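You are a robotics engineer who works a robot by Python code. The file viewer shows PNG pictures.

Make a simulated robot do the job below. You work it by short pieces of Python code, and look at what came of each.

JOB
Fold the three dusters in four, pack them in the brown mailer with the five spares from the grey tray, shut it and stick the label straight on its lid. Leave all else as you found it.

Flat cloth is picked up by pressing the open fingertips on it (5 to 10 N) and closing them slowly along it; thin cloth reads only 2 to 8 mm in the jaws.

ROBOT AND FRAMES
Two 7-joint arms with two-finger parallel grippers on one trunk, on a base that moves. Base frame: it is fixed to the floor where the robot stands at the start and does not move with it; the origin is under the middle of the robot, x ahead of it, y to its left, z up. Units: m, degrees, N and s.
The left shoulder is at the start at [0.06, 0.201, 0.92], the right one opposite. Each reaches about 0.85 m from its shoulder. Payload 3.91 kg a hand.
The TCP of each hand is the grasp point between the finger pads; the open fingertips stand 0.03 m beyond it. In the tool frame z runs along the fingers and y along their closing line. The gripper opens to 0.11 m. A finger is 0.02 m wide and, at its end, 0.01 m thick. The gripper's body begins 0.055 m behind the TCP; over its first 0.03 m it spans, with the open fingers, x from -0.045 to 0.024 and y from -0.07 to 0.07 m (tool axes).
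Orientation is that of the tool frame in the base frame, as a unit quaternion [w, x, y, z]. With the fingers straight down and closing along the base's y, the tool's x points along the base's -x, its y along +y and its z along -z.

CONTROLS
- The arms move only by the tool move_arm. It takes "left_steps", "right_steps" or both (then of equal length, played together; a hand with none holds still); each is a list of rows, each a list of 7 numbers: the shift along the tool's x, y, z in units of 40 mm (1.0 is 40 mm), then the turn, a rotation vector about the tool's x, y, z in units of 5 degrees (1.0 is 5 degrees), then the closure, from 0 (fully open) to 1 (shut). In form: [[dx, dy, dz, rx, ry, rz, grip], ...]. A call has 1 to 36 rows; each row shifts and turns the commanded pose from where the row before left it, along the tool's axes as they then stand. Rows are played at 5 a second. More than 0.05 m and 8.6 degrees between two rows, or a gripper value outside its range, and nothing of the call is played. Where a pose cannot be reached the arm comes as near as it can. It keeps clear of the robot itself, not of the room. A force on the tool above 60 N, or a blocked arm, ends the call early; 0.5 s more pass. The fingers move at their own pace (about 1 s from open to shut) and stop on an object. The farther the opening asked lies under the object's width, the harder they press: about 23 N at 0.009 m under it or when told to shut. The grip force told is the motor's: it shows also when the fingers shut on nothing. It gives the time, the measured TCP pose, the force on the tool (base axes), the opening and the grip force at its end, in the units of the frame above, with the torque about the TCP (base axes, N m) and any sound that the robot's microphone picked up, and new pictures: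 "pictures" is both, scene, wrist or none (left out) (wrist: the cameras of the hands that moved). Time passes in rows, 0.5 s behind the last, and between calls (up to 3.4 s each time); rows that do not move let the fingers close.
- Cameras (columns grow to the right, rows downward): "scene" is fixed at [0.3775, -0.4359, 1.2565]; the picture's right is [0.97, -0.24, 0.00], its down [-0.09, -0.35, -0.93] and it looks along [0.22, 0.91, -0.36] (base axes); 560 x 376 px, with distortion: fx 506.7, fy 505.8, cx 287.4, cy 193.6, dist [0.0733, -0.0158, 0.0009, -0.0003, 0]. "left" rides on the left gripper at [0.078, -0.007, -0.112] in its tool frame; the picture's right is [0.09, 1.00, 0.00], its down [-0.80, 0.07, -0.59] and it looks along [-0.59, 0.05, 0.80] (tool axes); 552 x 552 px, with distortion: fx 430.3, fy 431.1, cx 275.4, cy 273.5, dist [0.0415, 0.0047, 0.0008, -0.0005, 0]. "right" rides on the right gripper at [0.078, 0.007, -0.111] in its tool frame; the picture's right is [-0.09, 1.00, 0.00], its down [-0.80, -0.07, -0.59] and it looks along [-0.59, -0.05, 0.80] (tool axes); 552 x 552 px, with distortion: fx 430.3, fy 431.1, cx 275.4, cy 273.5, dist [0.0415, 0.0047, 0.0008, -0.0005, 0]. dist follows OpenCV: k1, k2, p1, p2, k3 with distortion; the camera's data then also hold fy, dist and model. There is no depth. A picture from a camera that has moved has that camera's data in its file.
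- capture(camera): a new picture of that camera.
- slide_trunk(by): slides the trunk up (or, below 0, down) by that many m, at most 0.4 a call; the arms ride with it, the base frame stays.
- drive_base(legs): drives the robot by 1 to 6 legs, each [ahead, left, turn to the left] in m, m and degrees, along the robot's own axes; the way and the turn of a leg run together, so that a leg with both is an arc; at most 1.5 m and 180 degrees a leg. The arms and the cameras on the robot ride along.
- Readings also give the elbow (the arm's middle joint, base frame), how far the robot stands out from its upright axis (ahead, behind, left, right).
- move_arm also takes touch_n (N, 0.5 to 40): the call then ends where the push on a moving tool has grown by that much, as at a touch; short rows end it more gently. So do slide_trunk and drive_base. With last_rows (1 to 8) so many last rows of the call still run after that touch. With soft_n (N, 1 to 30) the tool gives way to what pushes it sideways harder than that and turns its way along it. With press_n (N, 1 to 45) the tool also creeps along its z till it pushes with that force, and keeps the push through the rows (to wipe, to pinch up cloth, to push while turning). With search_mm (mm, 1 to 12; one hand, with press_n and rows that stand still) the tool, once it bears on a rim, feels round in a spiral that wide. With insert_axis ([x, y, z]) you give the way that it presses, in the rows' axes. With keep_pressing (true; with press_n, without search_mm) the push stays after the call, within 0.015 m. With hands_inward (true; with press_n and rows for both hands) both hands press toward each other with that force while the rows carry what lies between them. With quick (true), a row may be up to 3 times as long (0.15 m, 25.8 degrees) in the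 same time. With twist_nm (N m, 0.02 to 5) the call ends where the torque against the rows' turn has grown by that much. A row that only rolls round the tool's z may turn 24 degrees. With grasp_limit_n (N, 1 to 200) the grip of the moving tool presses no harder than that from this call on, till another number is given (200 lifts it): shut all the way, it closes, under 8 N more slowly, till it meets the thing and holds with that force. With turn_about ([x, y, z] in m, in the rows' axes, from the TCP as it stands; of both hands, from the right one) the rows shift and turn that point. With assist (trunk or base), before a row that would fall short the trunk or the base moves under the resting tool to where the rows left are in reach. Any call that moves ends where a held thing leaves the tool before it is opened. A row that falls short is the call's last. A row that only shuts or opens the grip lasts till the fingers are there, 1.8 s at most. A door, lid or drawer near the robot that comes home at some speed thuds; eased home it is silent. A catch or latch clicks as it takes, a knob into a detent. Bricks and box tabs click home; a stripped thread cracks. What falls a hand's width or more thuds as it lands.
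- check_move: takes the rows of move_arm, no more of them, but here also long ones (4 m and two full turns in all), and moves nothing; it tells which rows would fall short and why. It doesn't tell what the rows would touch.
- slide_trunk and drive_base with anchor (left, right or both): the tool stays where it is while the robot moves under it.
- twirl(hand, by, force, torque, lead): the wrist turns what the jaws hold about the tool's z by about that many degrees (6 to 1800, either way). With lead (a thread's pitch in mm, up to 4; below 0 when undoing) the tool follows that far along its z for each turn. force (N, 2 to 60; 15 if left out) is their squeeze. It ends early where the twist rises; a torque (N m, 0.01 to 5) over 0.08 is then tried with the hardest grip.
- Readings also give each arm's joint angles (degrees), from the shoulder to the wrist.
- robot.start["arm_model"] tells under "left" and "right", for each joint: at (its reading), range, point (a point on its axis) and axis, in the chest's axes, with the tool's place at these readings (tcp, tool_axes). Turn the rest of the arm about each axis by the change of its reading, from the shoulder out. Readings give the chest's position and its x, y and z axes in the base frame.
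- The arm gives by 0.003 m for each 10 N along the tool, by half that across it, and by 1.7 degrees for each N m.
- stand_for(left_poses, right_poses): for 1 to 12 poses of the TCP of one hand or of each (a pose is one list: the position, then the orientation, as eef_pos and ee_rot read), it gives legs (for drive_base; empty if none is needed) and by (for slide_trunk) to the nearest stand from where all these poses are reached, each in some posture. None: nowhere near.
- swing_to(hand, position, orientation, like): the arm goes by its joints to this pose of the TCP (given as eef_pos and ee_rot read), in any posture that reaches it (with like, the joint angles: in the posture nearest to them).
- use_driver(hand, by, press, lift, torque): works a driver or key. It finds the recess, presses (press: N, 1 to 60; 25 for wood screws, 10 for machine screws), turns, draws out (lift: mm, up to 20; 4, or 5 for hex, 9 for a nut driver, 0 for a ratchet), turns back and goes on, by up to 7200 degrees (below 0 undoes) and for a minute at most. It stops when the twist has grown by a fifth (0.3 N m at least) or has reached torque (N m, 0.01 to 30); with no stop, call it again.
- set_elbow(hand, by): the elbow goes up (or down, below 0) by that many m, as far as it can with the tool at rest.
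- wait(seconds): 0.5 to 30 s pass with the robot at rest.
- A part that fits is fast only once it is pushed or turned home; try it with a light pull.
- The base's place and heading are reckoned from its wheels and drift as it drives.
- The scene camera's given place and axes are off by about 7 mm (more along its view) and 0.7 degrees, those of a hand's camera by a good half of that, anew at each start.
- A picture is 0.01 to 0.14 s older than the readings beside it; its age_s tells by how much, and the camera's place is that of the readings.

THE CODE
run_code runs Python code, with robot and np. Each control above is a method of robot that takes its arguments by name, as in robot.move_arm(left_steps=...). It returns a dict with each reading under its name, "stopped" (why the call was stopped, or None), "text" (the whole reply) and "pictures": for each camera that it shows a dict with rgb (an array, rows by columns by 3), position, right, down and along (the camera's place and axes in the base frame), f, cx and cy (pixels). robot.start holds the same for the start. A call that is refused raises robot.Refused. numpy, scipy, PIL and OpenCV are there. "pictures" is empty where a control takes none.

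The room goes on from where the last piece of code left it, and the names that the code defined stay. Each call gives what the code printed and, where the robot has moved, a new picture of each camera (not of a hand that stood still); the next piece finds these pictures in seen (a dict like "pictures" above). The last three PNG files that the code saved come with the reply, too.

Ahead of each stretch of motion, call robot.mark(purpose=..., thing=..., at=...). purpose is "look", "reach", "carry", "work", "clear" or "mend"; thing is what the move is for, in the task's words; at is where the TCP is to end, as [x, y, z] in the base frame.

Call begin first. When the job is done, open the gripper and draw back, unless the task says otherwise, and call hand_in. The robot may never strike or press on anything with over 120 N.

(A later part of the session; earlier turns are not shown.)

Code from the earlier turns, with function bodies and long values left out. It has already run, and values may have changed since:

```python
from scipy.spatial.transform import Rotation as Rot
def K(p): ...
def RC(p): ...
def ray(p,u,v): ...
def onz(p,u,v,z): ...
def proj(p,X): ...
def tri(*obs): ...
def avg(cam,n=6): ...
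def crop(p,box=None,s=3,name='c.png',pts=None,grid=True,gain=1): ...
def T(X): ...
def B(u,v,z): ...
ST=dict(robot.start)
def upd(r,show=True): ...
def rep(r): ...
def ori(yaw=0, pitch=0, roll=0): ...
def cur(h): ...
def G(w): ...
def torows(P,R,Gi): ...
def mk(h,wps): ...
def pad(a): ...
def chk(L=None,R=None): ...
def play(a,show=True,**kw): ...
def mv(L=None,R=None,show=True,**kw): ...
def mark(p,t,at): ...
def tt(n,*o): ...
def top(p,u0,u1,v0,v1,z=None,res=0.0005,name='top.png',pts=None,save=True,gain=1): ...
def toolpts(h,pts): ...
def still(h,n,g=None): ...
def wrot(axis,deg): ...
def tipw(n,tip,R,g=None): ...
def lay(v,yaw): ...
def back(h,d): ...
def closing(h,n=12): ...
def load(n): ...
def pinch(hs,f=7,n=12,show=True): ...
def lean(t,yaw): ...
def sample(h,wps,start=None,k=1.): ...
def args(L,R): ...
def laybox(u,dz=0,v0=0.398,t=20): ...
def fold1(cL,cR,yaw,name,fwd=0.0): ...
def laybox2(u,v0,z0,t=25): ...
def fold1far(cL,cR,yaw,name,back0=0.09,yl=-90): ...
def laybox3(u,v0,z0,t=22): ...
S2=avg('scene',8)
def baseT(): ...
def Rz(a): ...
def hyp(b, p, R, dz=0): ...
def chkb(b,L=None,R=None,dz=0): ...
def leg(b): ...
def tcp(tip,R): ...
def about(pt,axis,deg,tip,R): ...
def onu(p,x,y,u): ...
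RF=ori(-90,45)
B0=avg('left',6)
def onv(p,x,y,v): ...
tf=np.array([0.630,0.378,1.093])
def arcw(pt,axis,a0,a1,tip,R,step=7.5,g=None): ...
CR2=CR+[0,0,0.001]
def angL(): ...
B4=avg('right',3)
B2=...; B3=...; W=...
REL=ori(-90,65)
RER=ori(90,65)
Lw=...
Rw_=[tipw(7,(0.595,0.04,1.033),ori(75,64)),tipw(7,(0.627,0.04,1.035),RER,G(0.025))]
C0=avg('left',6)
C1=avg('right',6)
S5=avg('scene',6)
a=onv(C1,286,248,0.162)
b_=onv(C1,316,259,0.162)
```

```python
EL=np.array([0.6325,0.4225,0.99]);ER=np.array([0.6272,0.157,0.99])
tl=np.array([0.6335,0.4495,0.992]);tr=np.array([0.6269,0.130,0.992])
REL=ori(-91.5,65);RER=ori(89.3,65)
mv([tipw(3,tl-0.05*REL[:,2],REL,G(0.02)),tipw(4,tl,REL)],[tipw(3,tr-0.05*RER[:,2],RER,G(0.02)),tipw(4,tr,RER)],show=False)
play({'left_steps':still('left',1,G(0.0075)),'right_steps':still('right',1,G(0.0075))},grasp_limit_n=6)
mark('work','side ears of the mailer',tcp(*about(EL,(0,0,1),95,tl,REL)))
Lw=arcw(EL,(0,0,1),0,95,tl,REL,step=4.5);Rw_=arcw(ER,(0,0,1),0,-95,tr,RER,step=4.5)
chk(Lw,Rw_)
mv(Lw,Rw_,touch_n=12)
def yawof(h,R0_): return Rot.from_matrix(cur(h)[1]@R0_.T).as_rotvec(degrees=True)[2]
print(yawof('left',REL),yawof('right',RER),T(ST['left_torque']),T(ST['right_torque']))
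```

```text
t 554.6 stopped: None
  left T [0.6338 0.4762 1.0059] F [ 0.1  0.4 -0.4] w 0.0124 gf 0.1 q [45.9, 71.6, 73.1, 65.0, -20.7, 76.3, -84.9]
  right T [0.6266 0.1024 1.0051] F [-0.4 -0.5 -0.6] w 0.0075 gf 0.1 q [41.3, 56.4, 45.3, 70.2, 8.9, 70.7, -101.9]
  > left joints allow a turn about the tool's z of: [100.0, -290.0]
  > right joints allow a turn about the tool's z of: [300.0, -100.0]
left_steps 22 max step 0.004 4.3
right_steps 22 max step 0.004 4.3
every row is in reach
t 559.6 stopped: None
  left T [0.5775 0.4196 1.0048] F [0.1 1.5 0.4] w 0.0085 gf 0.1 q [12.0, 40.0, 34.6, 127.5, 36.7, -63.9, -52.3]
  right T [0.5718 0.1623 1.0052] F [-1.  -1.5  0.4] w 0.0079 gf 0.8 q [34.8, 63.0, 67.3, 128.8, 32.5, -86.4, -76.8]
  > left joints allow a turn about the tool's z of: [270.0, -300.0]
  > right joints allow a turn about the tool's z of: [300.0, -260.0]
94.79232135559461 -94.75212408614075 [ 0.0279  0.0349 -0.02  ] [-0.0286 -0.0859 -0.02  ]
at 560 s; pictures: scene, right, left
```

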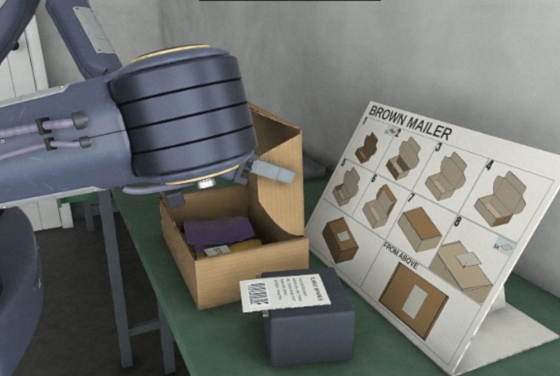

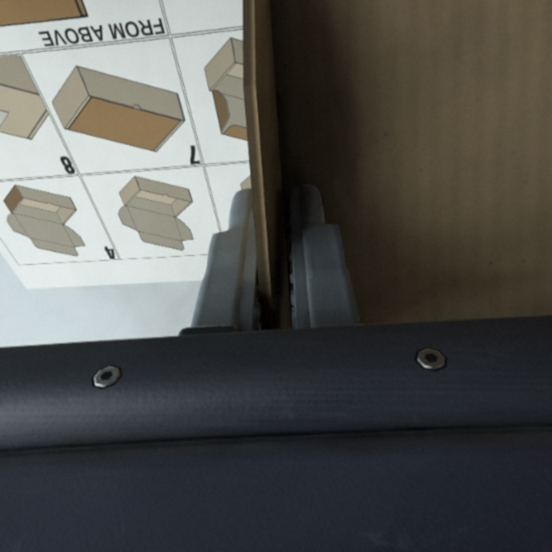

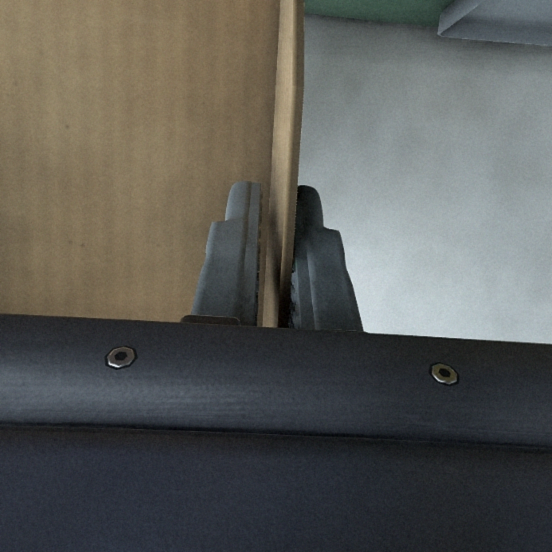

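```python
S6=avg('scene',8)
crop(S2,(150,170,330,320),5,'a.png');crop(S6,(150,170,330,320),5,'b.png')
# lid frame: origin on the hinge at the ear's crease; s along lid, n inward normal, w outward
def lidax(th):
    t=np.radians(th);return np.array([-np.sin(t),0,np.cos(t)]),np.array([-np.cos(t),0,-np.sin(t)])
gx=np.linspace(-0.0105,0.0105,5);gz=np.linspace(-0.05,0.03,33)
def fpts(w,sg):
    P=[]
    for z in gz:
        tk=0.010 if z>0.003 else 0.016
        if z>0.027: tk=0.006
        for x in gx:
            for y in (0,tk): P.append([x,sg*(w/2+y),z])
    return np.array(P)
def bodypts():
    P=[[x,y,z] for x in np.linspace(-0.045,0.024,5) for y in np.linspace(-0.07,0.07,9) for z in(-0.055,-0.085)]
    P+=[[x,y,z] for x in np.linspace(-0.062,0.04,5) for y in np.linspace(-0.07,0.07,9) for z in(-0.085,-0.12)]
    P+=[[x,y,z] for x in(0.053,0.103) for y in(-0.03,0.03) for z in(-0.135,-0.087)]
    return np.array(P)
def vpose(side,th,w,sfar,k=0.5,al=28,pit=45,ear=100,gap=0.0,verbose=False):
    # side=+1 left, -1 right; returns TCP relative to the hinge point at the ear's crease
    R_=wrot((0,1,0),-k*th)@ori(-side*(90+al),pit);s,n=lidax(th);wv=np.array([0,side,0.])
    far=fpts(w,side)@R_.T;near=fpts(w,-side)@R_.T
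    o=np.zeros(3);c=np.cos(np.radians(ear));sn=np.sin(np.radians(ear));en=wv*sn-n*c   # ear's outer normal
    for it in range(30):
        o-=wv*(((near+o)@en).min()-0.0015)/sn
        F=far+o;m=(F@wv)<0.0
        if not m.any(): m=(F@wv)<(F@wv).min()+1e-6
        i=np.argmax(np.where(m,F@n,-9));o+=n*(-0.0015-gap-F[i]@n)+s*(sfar-F[i]@s)
    N=near+o;j=np.argmin(N@en);F=far+o;Bp=bodypts()@R_.T+o
    if verbose:
        inl=(Bp@wv<0.003)
        fl=[(Bp-(s*0.181+r*(s*np.cos(np.radians(65))+n*np.sin(np.radians(65))))) for r in np.linspace(0,0.078,8)]
        dfl=min(np.sqrt(d[:,0]**2+d[:,2]**2+np.maximum(d@wv+0.005,0)**2).min() for d in fl)
        print('th %2d far s %.3f w %.3f | near s %.3f r %.3f | near low %.3f far low %.3f body low %.3f flap dist %.3f tcp'%(th,F[i]@s,F[i]@wv,N[j]@s,N[j]@n,N[:,2].min(),F[:,2].min(),Bp[:,2].min(),dfl),o.round(3))
    return o,R_
for k in (0.5,0.7):
  for th,w,sf in ((0,0.06,0.145),(10,0.06,0.133),(20,0.06,0.121),(30,0.06,0.113),(40,0.06,0.108),(50,0.06,0.105),(58,0.06,0.105)): vpose(-1,th,w,sf,k=k,verbose=True)
```

```text
th  0 far s 0.145 w -0.036 | near s 0.145 r 0.051 | near low 0.130 far low 0.130 body low 0.147 flap dist 0.041 tcp [-0.012 -0.004  0.159]
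th 10 far s 0.133 w -0.036 | near s 0.138 r 0.051 | near low 0.112 far low 0.117 body low 0.136 flap dist 0.035 tcp [-0.036 -0.004  0.144]
th 20 far s 0.121 w -0.036 | near s 0.130 r 0.051 | near low 0.091 far low 0.101 body low 0.121 flap dist 0.030 tcp [-0.055 -0.004  0.126]
th 30 far s 0.113 w -0.035 | near s 0.127 r 0.050 | near low 0.071 far low 0.086 body low 0.107 flap dist 0.026 tcp [-0.071 -0.004  0.109]
th 40 far s 0.108 w -0.035 | near s 0.126 r 0.048 | near low 0.052 far low 0.072 body low 0.094 flap dist 0.028 tcp [-0.085 -0.004  0.092]
th 50 far s 0.105 w -0.035 | near s 0.127 r 0.047 | near low 0.034 far low 0.058 body low 0.080 flap dist 0.030 tcp [-0.097 -0.005  0.076]
th 58 far s 0.105 w -0.021 | near s 0.147 r 0.044 | near low 0.029 far low 0.057 body low 0.074 flap dist 0.042 tcp [-0.12  -0.005  0.072]
th  0 far s 0.145 w -0.036 | near s 0.145 r 0.051 | near low 0.130 far low 0.130 body low 0.147 flap dist 0.041 tcp [-0.012 -0.004  0.159]
th 10 far s 0.133 w -0.036 | near s 0.136 r 0.051 | near low 0.110 far low 0.117 body low 0.137 flap dist 0.034 tcp [-0.036 -0.004  0.143]
th 20 far s 0.121 w -0.036 | near s 0.127 r 0.051 | near low 0.087 far low 0.101 body low 0.122 flap dist 0.027 tcp [-0.056 -0.004  0.124]
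th 30 far s 0.113 w -0.036 | near s 0.121 r 0.051 | near low 0.066 far low 0.087 body low 0.109 flap dist 0.023 tcp [-0.072 -0.004  0.107]
th 40 far s 0.108 w -0.036 | near s 0.119 r 0.050 | near low 0.047 far low 0.074 body low 0.092 flap dist 0.021 tcp [-0.086 -0.004  0.09 ]
th 50 far s 0.105 w -0.035 | near s 0.119 r 0.050 | near low 0.027 far low 0.060 body low 0.070 flap dist 0.022 tcp [-0.098 -0.004  0.072]
th 58 far s 0.105 w -0.035 | near s 0.121 r 0.049 | near low 0.012 far low 0.050 body low 0.052 flap dist 0.024 tcp [-0.107 -0.004  0.059]
at 560 s; pictures: a.png, b.png
```

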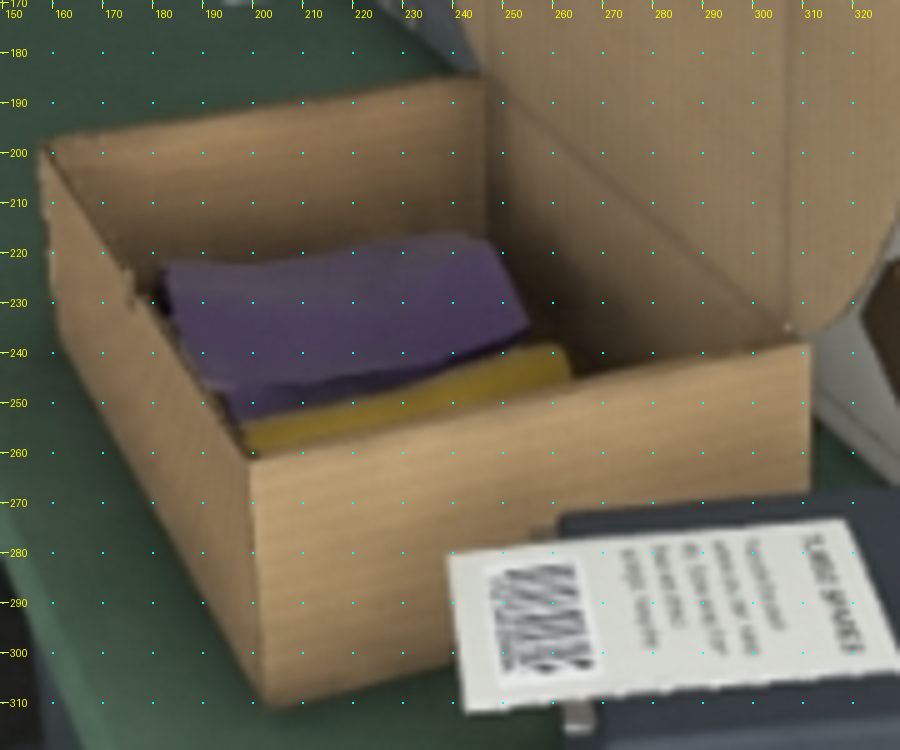

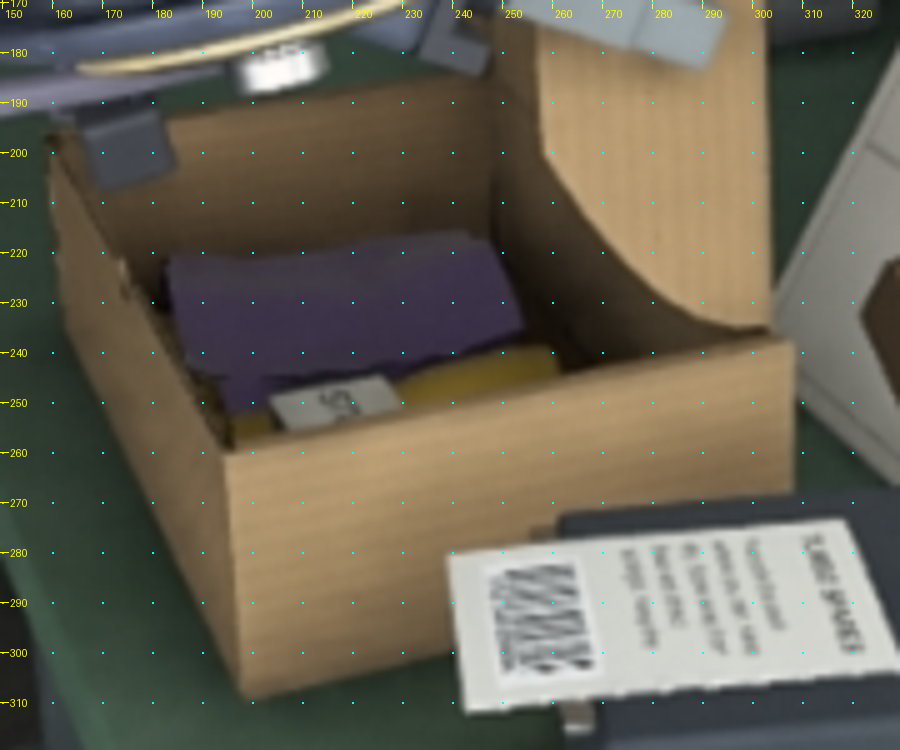

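```python
def fit2(A,Bq):
    A=np.array(A)[:,:2];Bq=np.array(Bq)[:,:2];a=A-A.mean(0);b_=Bq-Bq.mean(0)
    th=np.arctan2((a[:,0]*b_[:,1]-a[:,1]*b_[:,0]).sum(),(a*b_).sum());M=Rz(np.degrees(th))[:2,:2]
    return np.degrees(th),M,Bq.mean(0)-M@A.mean(0),(b_-a@M.T)
A_=[T(onz(S2,*q,0.889)) for q in ((200,261.5),(311,238.5),(157.5,198.5),(175.5,223.5))]
B_=[T(onz(S6,*q,0.889)) for q in ((195,260),(308,238),(158.7,196.5),(174,221.5))]
print(np.array(A_),np.array(B_)-np.array(A_))
th,M,t,res=fit2(A_,B_);print(th,res)
for q in ((0.6268,0.157),(0.6295,0.4225)): print(M@(np.array(q)+0.008)+t-0.008)
C4=avg('right',4);C5=avg('left',4)
crop(C4,(200,0,400,200),5,'a.png',gain=2);crop(C5,(200,0,400,200),5,'b.png',gain=1.2)
```

```text
[[0.4516 0.1532 0.889 ]
 [0.6367 0.1489 0.889 ]
 [0.4509 0.435  0.889 ]
 [0.4529 0.3036 0.889 ]] [[-0.0054  0.0078  0.    ]
 [-0.0035  0.0038  0.    ]
 [ 0.0045  0.0097  0.    ]
 [-0.0002  0.0095  0.    ]]
-1.7115296047380444 [[-0.001  -0.0013]
 [ 0.001   0.0002]
 [ 0.0004  0.0007]
 [-0.0004  0.0005]]
[0.6227 0.1606]
[0.6334 0.4259]
at 560 s; pictures: a.png, b.png
```

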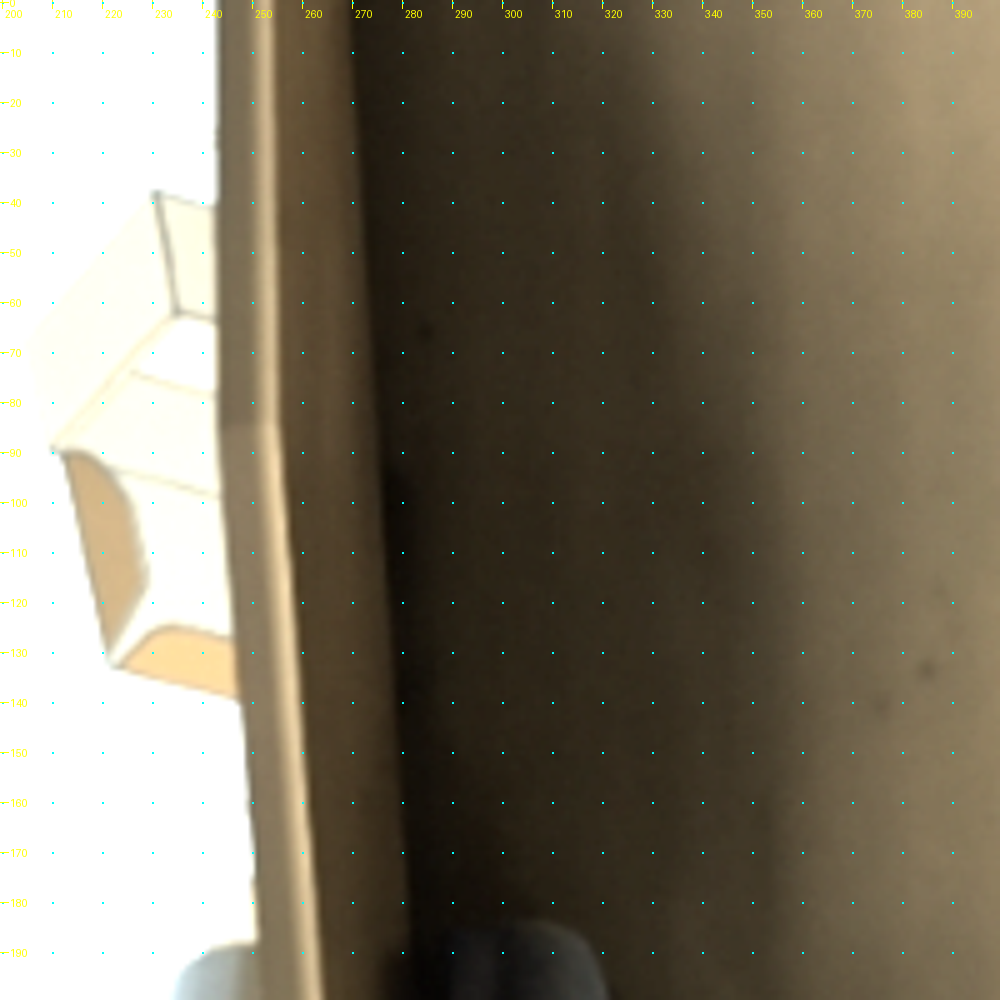

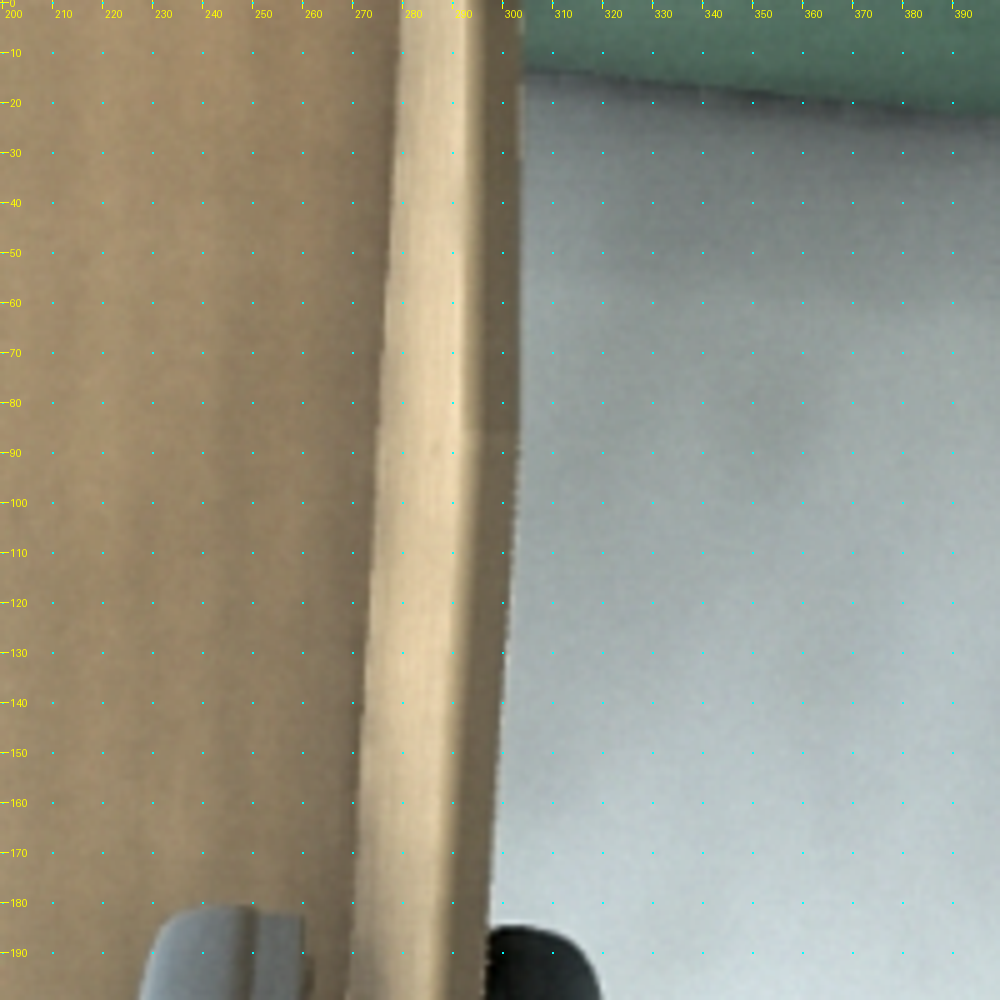

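```python
print('R',onu(C4,271.5,50,0.6215),onu(C4,279.5,150,0.6215),'edge',onu(C4,247.5,86,0.547))
print('L',onu(C5,277.5,50,0.632),onu(C5,271,150,0.632),'edge',onu(C5,299,86,0.557))
HR=np.array([0.6227,0.160,0.884]);HL=np.array([0.6334,0.4255,0.884])
def byaw(): return -np.degrees(np.arctan2(HL[0]-HR[0],HL[1]-HR[1]))
def vw(side,o,R_,n=1,g=None):
    M=Rz(byaw());H=HL if side>0 else HR
    return (n,H+M@o,M@R_,g)
def pre(side,phi,r=0.05,gap=0.004):
    o,R_=vpose(side,0,0.06,0.143,gap=gap)
    f=lambda a:np.array([-r*np.sin(np.radians(a)),side*r*np.cos(np.radians(a)),0])
    return o+f(phi)-f(100),R_
def relpath(side):
    E,t0,R0_=(EL,tl,REL) if side>0 else (ER,tr,RER)
    W=[]
    for n,a,bk,w in ((3,75,0.012,0.016),(3,55,0.035,0.026),(3,35,0.068,0.036)):
        t,R_=about(E,(0,0,1),side*a,t0-bk*R0_[:,2],R0_);W.append(tipw(n,t,R_,G(w)))
    H=HL if side>0 else HR
    W.append(tipw(4,H+[-0.028,side*0.10,0.138],ori(-side*88+byaw(),55),G(0.05)))
    o,R_=pre(side,30);W.append(vw(side,o+[0,side*0.022,0],R_,5,G(0.06)))
    return W
Lw=relpath(1);Rw_=relpath(-1)
for w in Rw_: print(w[1]+0.03*w[2][:,2])
chk(Lw,Rw_)
def full(side):
    W=relpath(side)
    for a in (45,70,100): W.append(vw(side,*pre(side,a)))
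    for th,sf in ((15,0.127),(30,0.113),(45,0.106),(58,0.105)): W.append(vw(side,*vpose(side,th,0.06,sf,k=0.65)))
    return [(w[1],w[2]) for w in W]
chkb(None,full(1),full(-1))
print([ (p-0.205*R_[:,2]).round(3) for p,R_ in full(-1)])
```

```text
R [0.6215 0.1606 0.93  ] [0.6215 0.1608 0.9673] edge [0.547  0.1631 0.9578]
L [0.632  0.4198 0.928 ] [0.632  0.4198 0.9662] edge [0.557  0.4197 0.9566]
[0.5905 0.1476 0.9971]
[0.5787 0.1239 1.0068]
[0.5755 0.085  1.0207]
[0.5947 0.06   1.022 ]
[0.627  0.1002 1.0196]
left_steps 19 max step 0.0168 8.35
right_steps 19 max step 0.0168 7.800000000000001
every row is in reach
every row is in reach
[array([0.384, 0.095, 1.096]), array([0.403, 0.004, 1.106]), array([ 0.451, -0.088,  1.12 ]), array([ 0.58 , -0.132,  1.157]), array([ 0.699, -0.05 ,  1.186]), array([ 0.69 , -0.019,  1.186]), array([ 0.679, -0.001,  1.186]), array([0.678, 0.025, 1.186]), array([0.613, 0.029, 1.173]), array([0.561, 0.031, 1.151]), array([0.514, 0.032, 1.125]), array([0.476, 0.034, 1.1  ])]
at 560 s; pictures: scene
```

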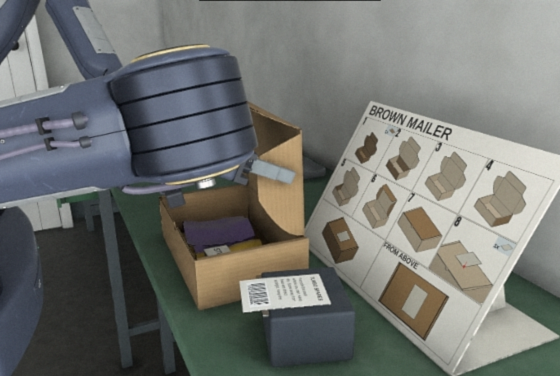

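```python
HR=np.array([0.6227,0.159,0.884]);HL=np.array([0.6334,0.4215,0.884]);print(byaw())
b1=tt('board top left',(S2,371,101),(B0,520,143),(C0,483,236))
b2=tt('board bottom right',(S2,452,374),(B0,296,105),(C0,303,45))
b3=tt('board top right',(B0,372,243),(C0,362,197))
nb=np.cross(b1-b2,b3-b2);nb/=np.linalg.norm(nb);nb*=-np.sign(nb[0]);print(nb)
for p,R_ in full(-1): print(round((((bodypts()@R_.T+p)-b2)@nb).min(),3),end=' ')
```

```text
-2.334192900654732
board top left [0.837  0.2944 1.0616] [0.0107, 0.0056, 0.0055]
board bottom right [ 0.6839 -0.1195  0.7959] [0.0156, 0.0068, 0.0119]
board top right [ 0.8334 -0.1672  1.0359] [0.0098, 0.0098]
[-0.8506 -0.0226  0.5253]
0.246 0.232 0.211 0.154 0.089 0.096 0.105 0.105 0.134 0.151 0.166 0.179
at 560 s; pictures: none, as the robot has not moved
```

```python
Lw=relpath(1);Rw_=relpath(-1)
mark('reach','lid of the mailer',Rw_[-1][1])
mv(Lw,Rw_)
D0=avg('left',6);D1=avg('right',6);S7=avg('scene',6)
crop(D0,(0,0,552,340),2.2,'a.png',gain=1.3);crop(D1,(0,0,552,340),2.2,'b.png');crop(S7,(150,90,350,320),4.5,'c.png');print(T(ST['left_elbow']),T(ST['right_elbow']))
```

```text
t 564.9 stopped: None
  left T [0.654  0.499  1.0409] F [ 0.3  0.3 -0.3] w 0.0585 gf 0.1 q [18.1, 69.2, 54.8, 26.1, -27.6, 114.4, -108.1]
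  right T [0.6367 0.08   1.0411] F [-0.4 -0.2 -0.5] w 0.0608 gf 0.1 q [23.8, 59.0, 41.5, 43.4, -12.3, 102.3, -106.7]
  > left joints allow a turn about the tool's z of: [60.0, -290.0]
  > right joints allow a turn about the tool's z of: [300.0, -70.0]
[0.4129 0.6284 1.1579] [ 0.3853 -0.0775  1.202 ]
at 565 s; pictures: scene, right, left, a.png, b.png, c.png
```

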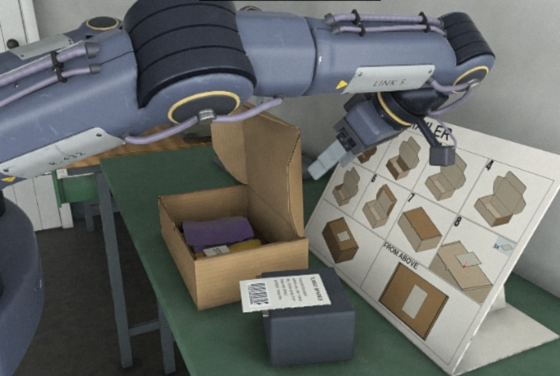

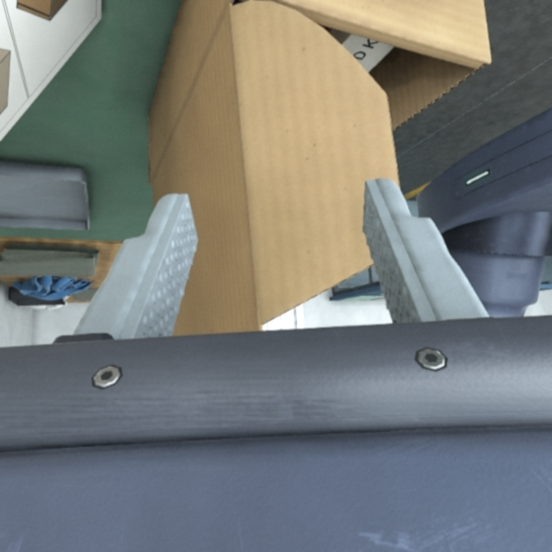

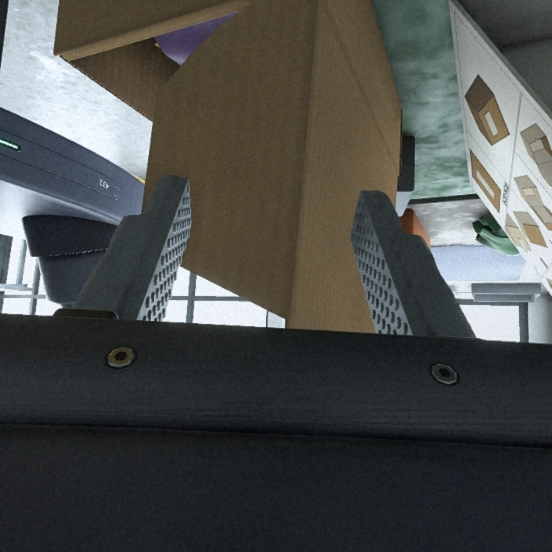

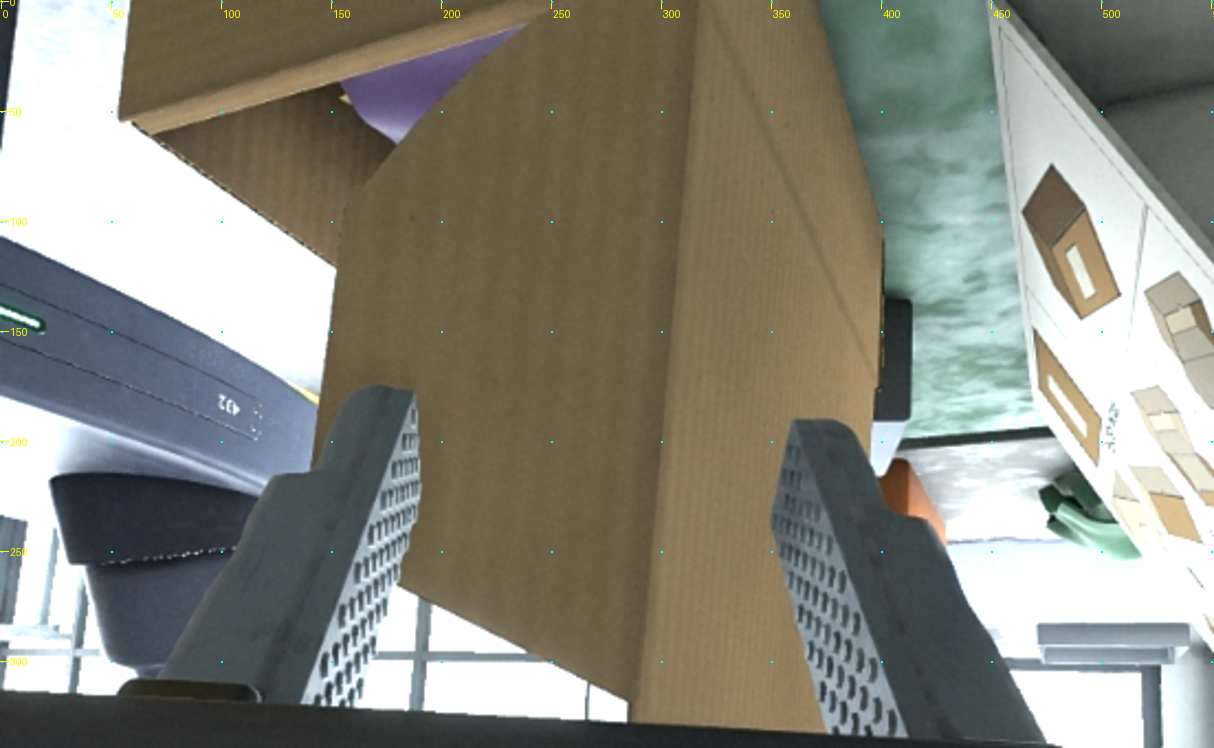

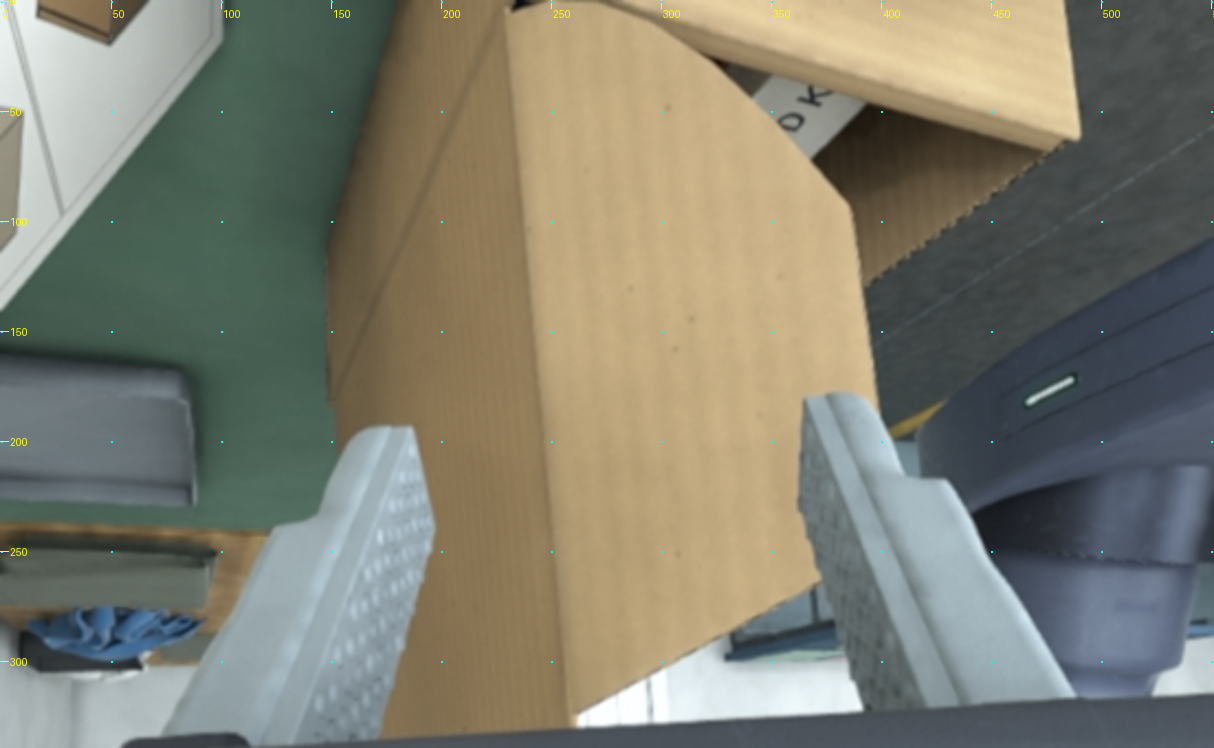

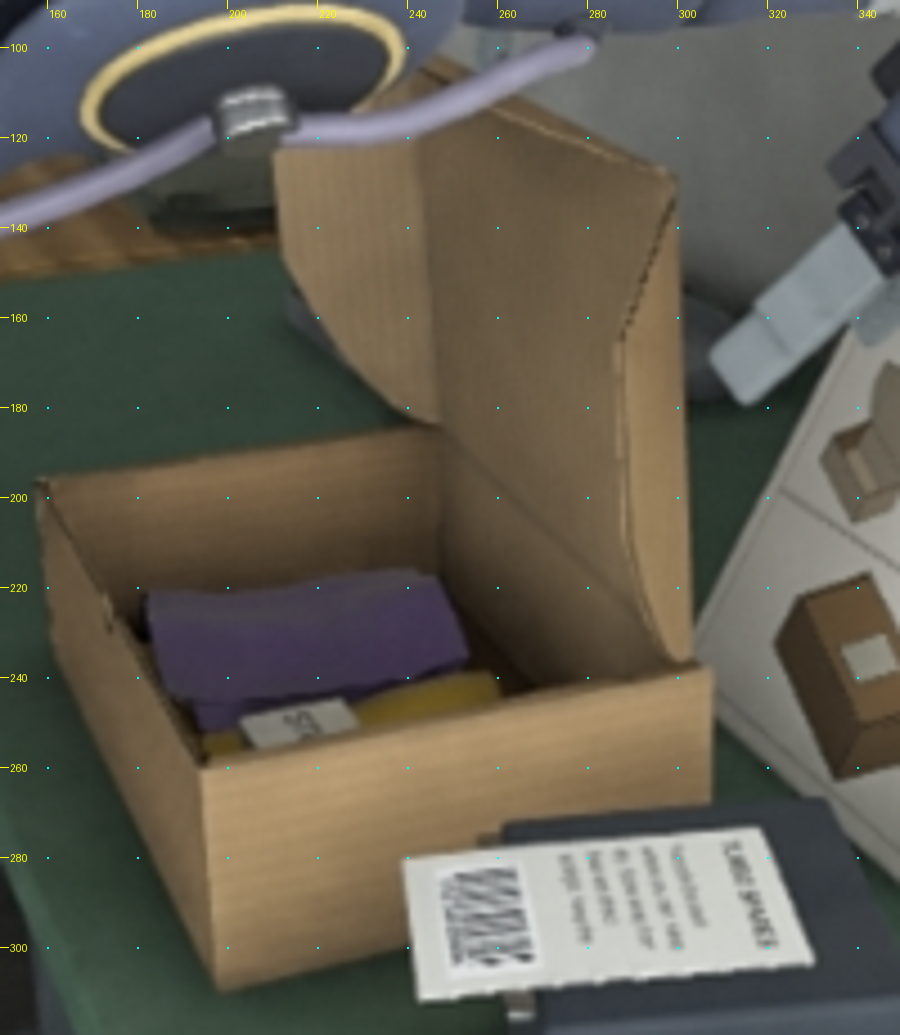

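```python
print(onv(D1,230,4,0.158),onv(D1,259,325,0.158),onv(D0,316,10,0.4225),onv(D0,288,322,0.4225))
def tilt(side,th): 
    sf=np.interp(th,[0,15,30,45,58],[0.143,0.127,0.113,0.106,0.105])
    return vpose(side,th,0.06,sf,k=0.65)
def push(side):
    W=[vw(side,*pre(side,a,gap=0.001),n) for a,n in ((35,2),(55,3),(78,3),(100,3))]
    W+=[vw(side,*tilt(side,th),2) for th in (6,13,20,27)]
    return W
Lw,Rw_=push(1),push(-1)
mark('work','side ears and lid of the mailer',Rw_[-1][1])
chk(Lw,Rw_)
mv(Lw,Rw_,touch_n=10)
D2=avg('left',3);D3=avg('right',3);S8=avg('scene',4)
crop(D2,(0,0,552,340),2,'a.png',gain=1.3);crop(D3,(0,0,552,340),2,'b.png');crop(S8,(140,90,340,320),4.5,'c.png')
```

```text
[0.6221 0.158  0.8832] [0.6157 0.158  1.0571] [0.6305 0.4225 0.8863] [0.6244 0.4225 1.0555]
left_steps 19 max step 0.013200000000000002 2.3000000000000003
right_steps 19 max step 0.013200000000000002 2.3000000000000003
every row is in reach
t 569.0 stopped: stopped in row 12 (right hand): the force on the tool changed by as much as was asked; the commanded pose now lies on the row's line, as far along as the tool got
  left T [0.623  0.4298 1.0408] F [0.8 1.4 0.5] w 0.0585 gf 0.1 q [20.9, 64.2, 56.3, 48.1, -23.6, 100.6, -98.5]
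  right T [0.6123 0.1499 1.0419] F [ 0.2 -2.2  0.5] w 0.0608 gf 0.3 q [22.0, 55.2, 42.6, 57.6, -10.1, 91.5, -100.8]
  > left joints allow a turn about the tool's z of: [80.0, -290.0]
  > right joints allow a turn about the tool's z of: [300.0, -80.0]
  > stopped in row 12 (right hand): the force on the tool changed by as much as was asked; the commanded pose now lies on the row's line, as far along as the tool got
at 569 s; pictures: scene, right, left, a.png, b.png, c.png
```

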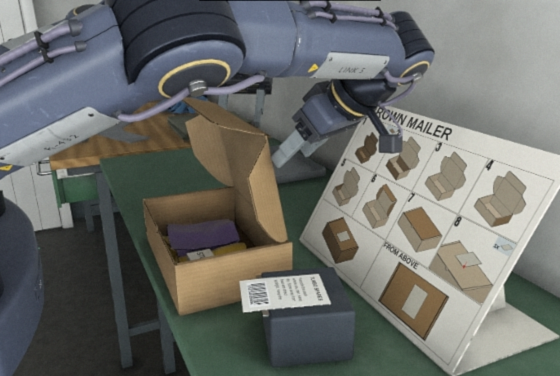

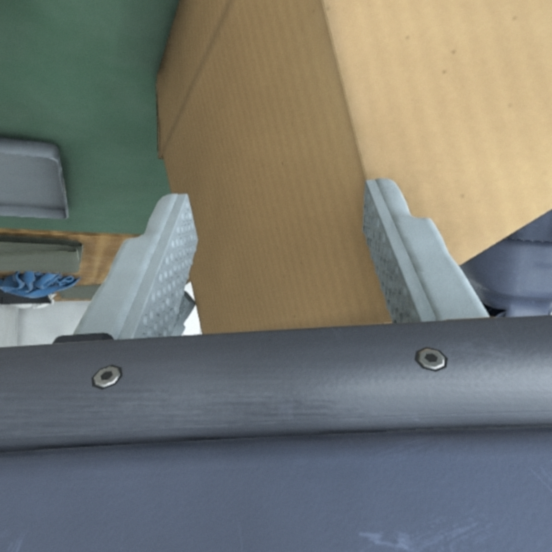

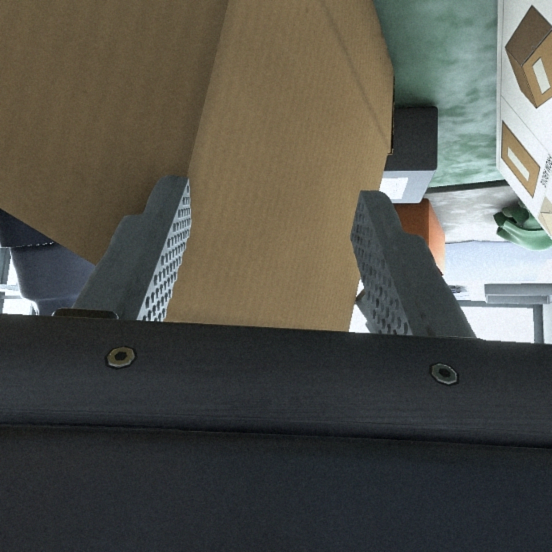

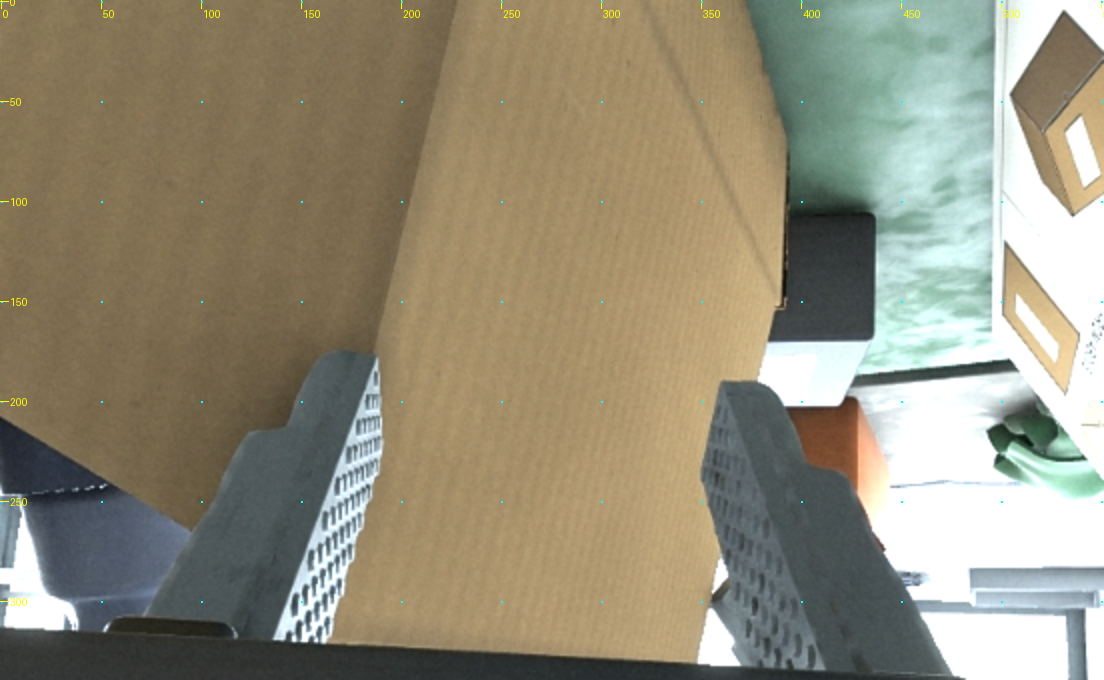

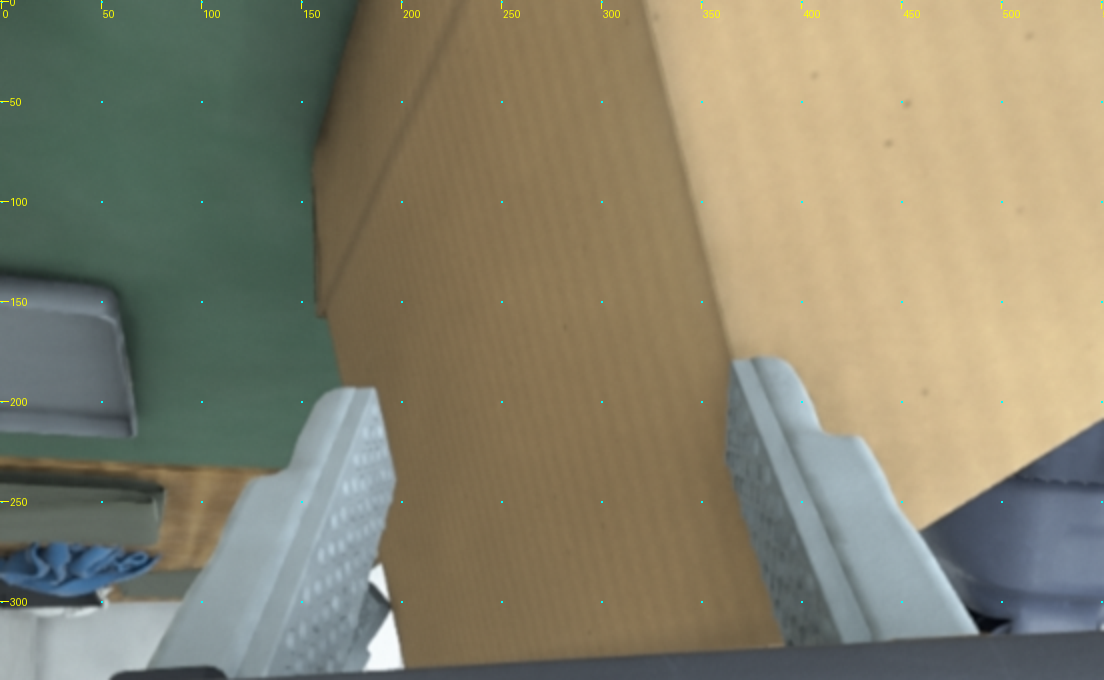

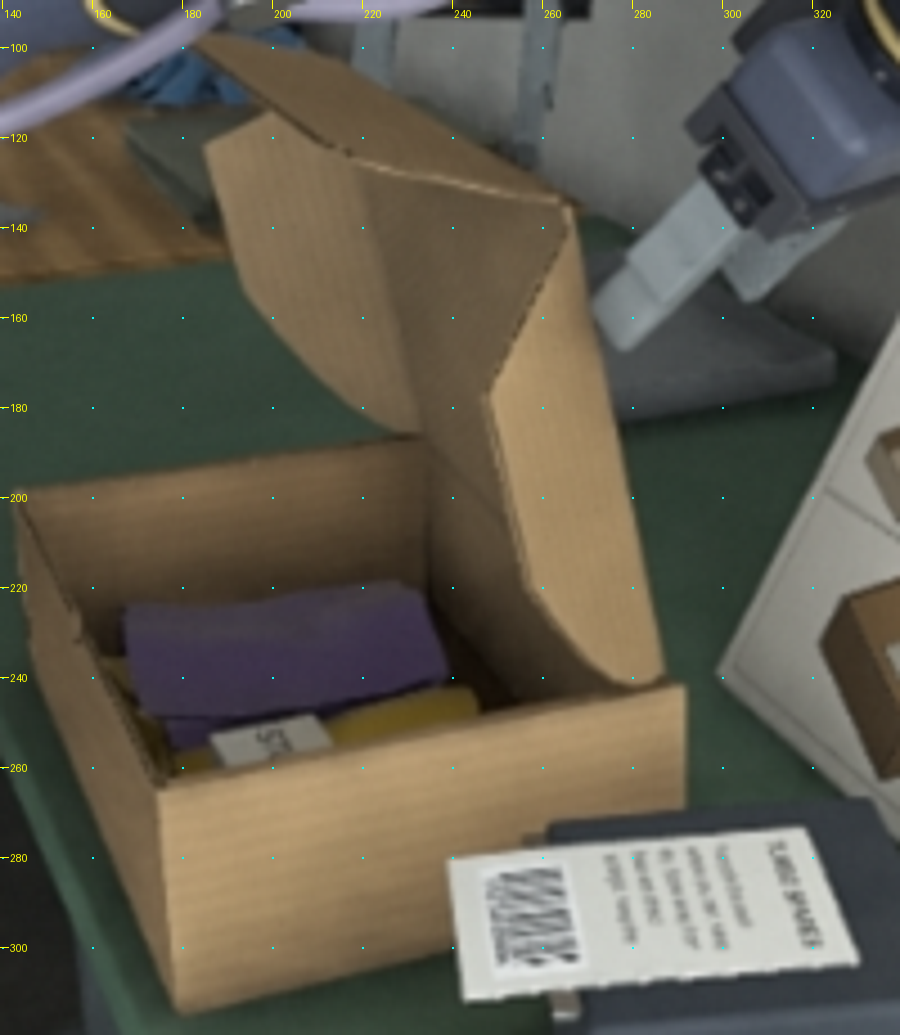

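```python
S8=avg('scene',8)
B_=[T(onz(S8,*q,0.889)) for q in ((175,265),(292,241.7),(143,198.5))]
print(np.array(B_)-np.array(A_[:3]))
th,M,t,res=fit2(A_[:3],B_);print(th,res)
for q in ((0.6268,0.1555),(0.6285,0.418)): print(M@(np.array(q)+0.008)+t-0.008)
print('R crease',onv(D3,320,3,0.158),onv(D3,364,175,0.158),'L crease',onv(D2,229,3,0.421),onv(D2,188,175,0.421))
# ear angles before the push
print('before R',T(onz(D1,386,93,0.960)),'L',T(onz(D0,157,90,0.960)))
def ear_fit(p,px,H,side,th,s_=0.149,r=0.075,off=(0,0,0),yaw=-2.3):
    best=[]
    for phi in np.arange(20,130,1.):
        s,n=lidax(th);X=H+Rz(yaw)@(s*s_+r*(n*np.sin(np.radians(phi))+np.array([0,side,0])*np.cos(np.radians(phi))))+np.array(off)
        best.append((np.linalg.norm(proj(p,B(*X))[0]-px),phi))
    return min(best)
off=(0.009,0.007,0.005)
print('before',ear_fit(S7,(287.5,165.5),HR,-1,2,off=off),ear_fit(S7,(210.3,123),HL,1,2,off=off))
for tq in (8,10,12): print('now',tq,ear_fit(S8,(248.5,178),np.array([0.5945,0.158,0.884]),-1,tq,off=off),ear_fit(S8,(185,123),np.array([0.603,0.4205,0.884]),1,tq,off=off))
for h in('left','right'):
    p,Rr=cur(h);sg=1 if h=='left' else -1;w=ST[h+'_gripper_width']
    print(h,'near',p+Rr@np.array([-0.01,-sg*w/2,0.03]),'far',p+Rr@np.array([-0.01,sg*w/2,0.03]))
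crop(S8,(90,130,330,376),4,'a.png')
```

```text
[[-0.0358  0.0059  0.    ]
 [-0.0331  0.0031  0.    ]
 [-0.0252  0.0122  0.    ]]
-1.8367716030664263 [[-0.0015 -0.0032]
 [ 0.0014 -0.0001]
 [ 0.0001  0.0033]]
[0.5928 0.1587]
[0.6029 0.421 ]
R crease [0.5833 0.158  0.9363] [0.57   0.158  1.0053] L crease [0.5902 0.421  0.9317] [0.5774 0.421  1.0022]
before R [0.5711 0.1002 0.96  ] L [0.5854 0.4872 0.96  ]
before (np.float64(1.503837925307213), np.float64(40.0)) (np.float64(2.379440676777545), np.float64(100.0))
now 8 (np.float64(5.812592925760599), np.float64(53.0)) (np.float64(0.5753264172981605), np.float64(70.0))
now 10 (np.float64(3.2479997873188777), np.float64(49.0)) (np.float64(0.28614201985505155), np.float64(59.0))
now 12 (np.float64(0.8384682643375899), np.float64(46.0)) (np.float64(0.4953207329684203), np.float64(50.0))
left near [0.5834 0.4205 1.0268] far [0.6336 0.3905 1.0265]
right near [0.5725 0.1617 1.0278] far [0.627  0.1886 1.0276]
at 569 s; pictures: a.png
```

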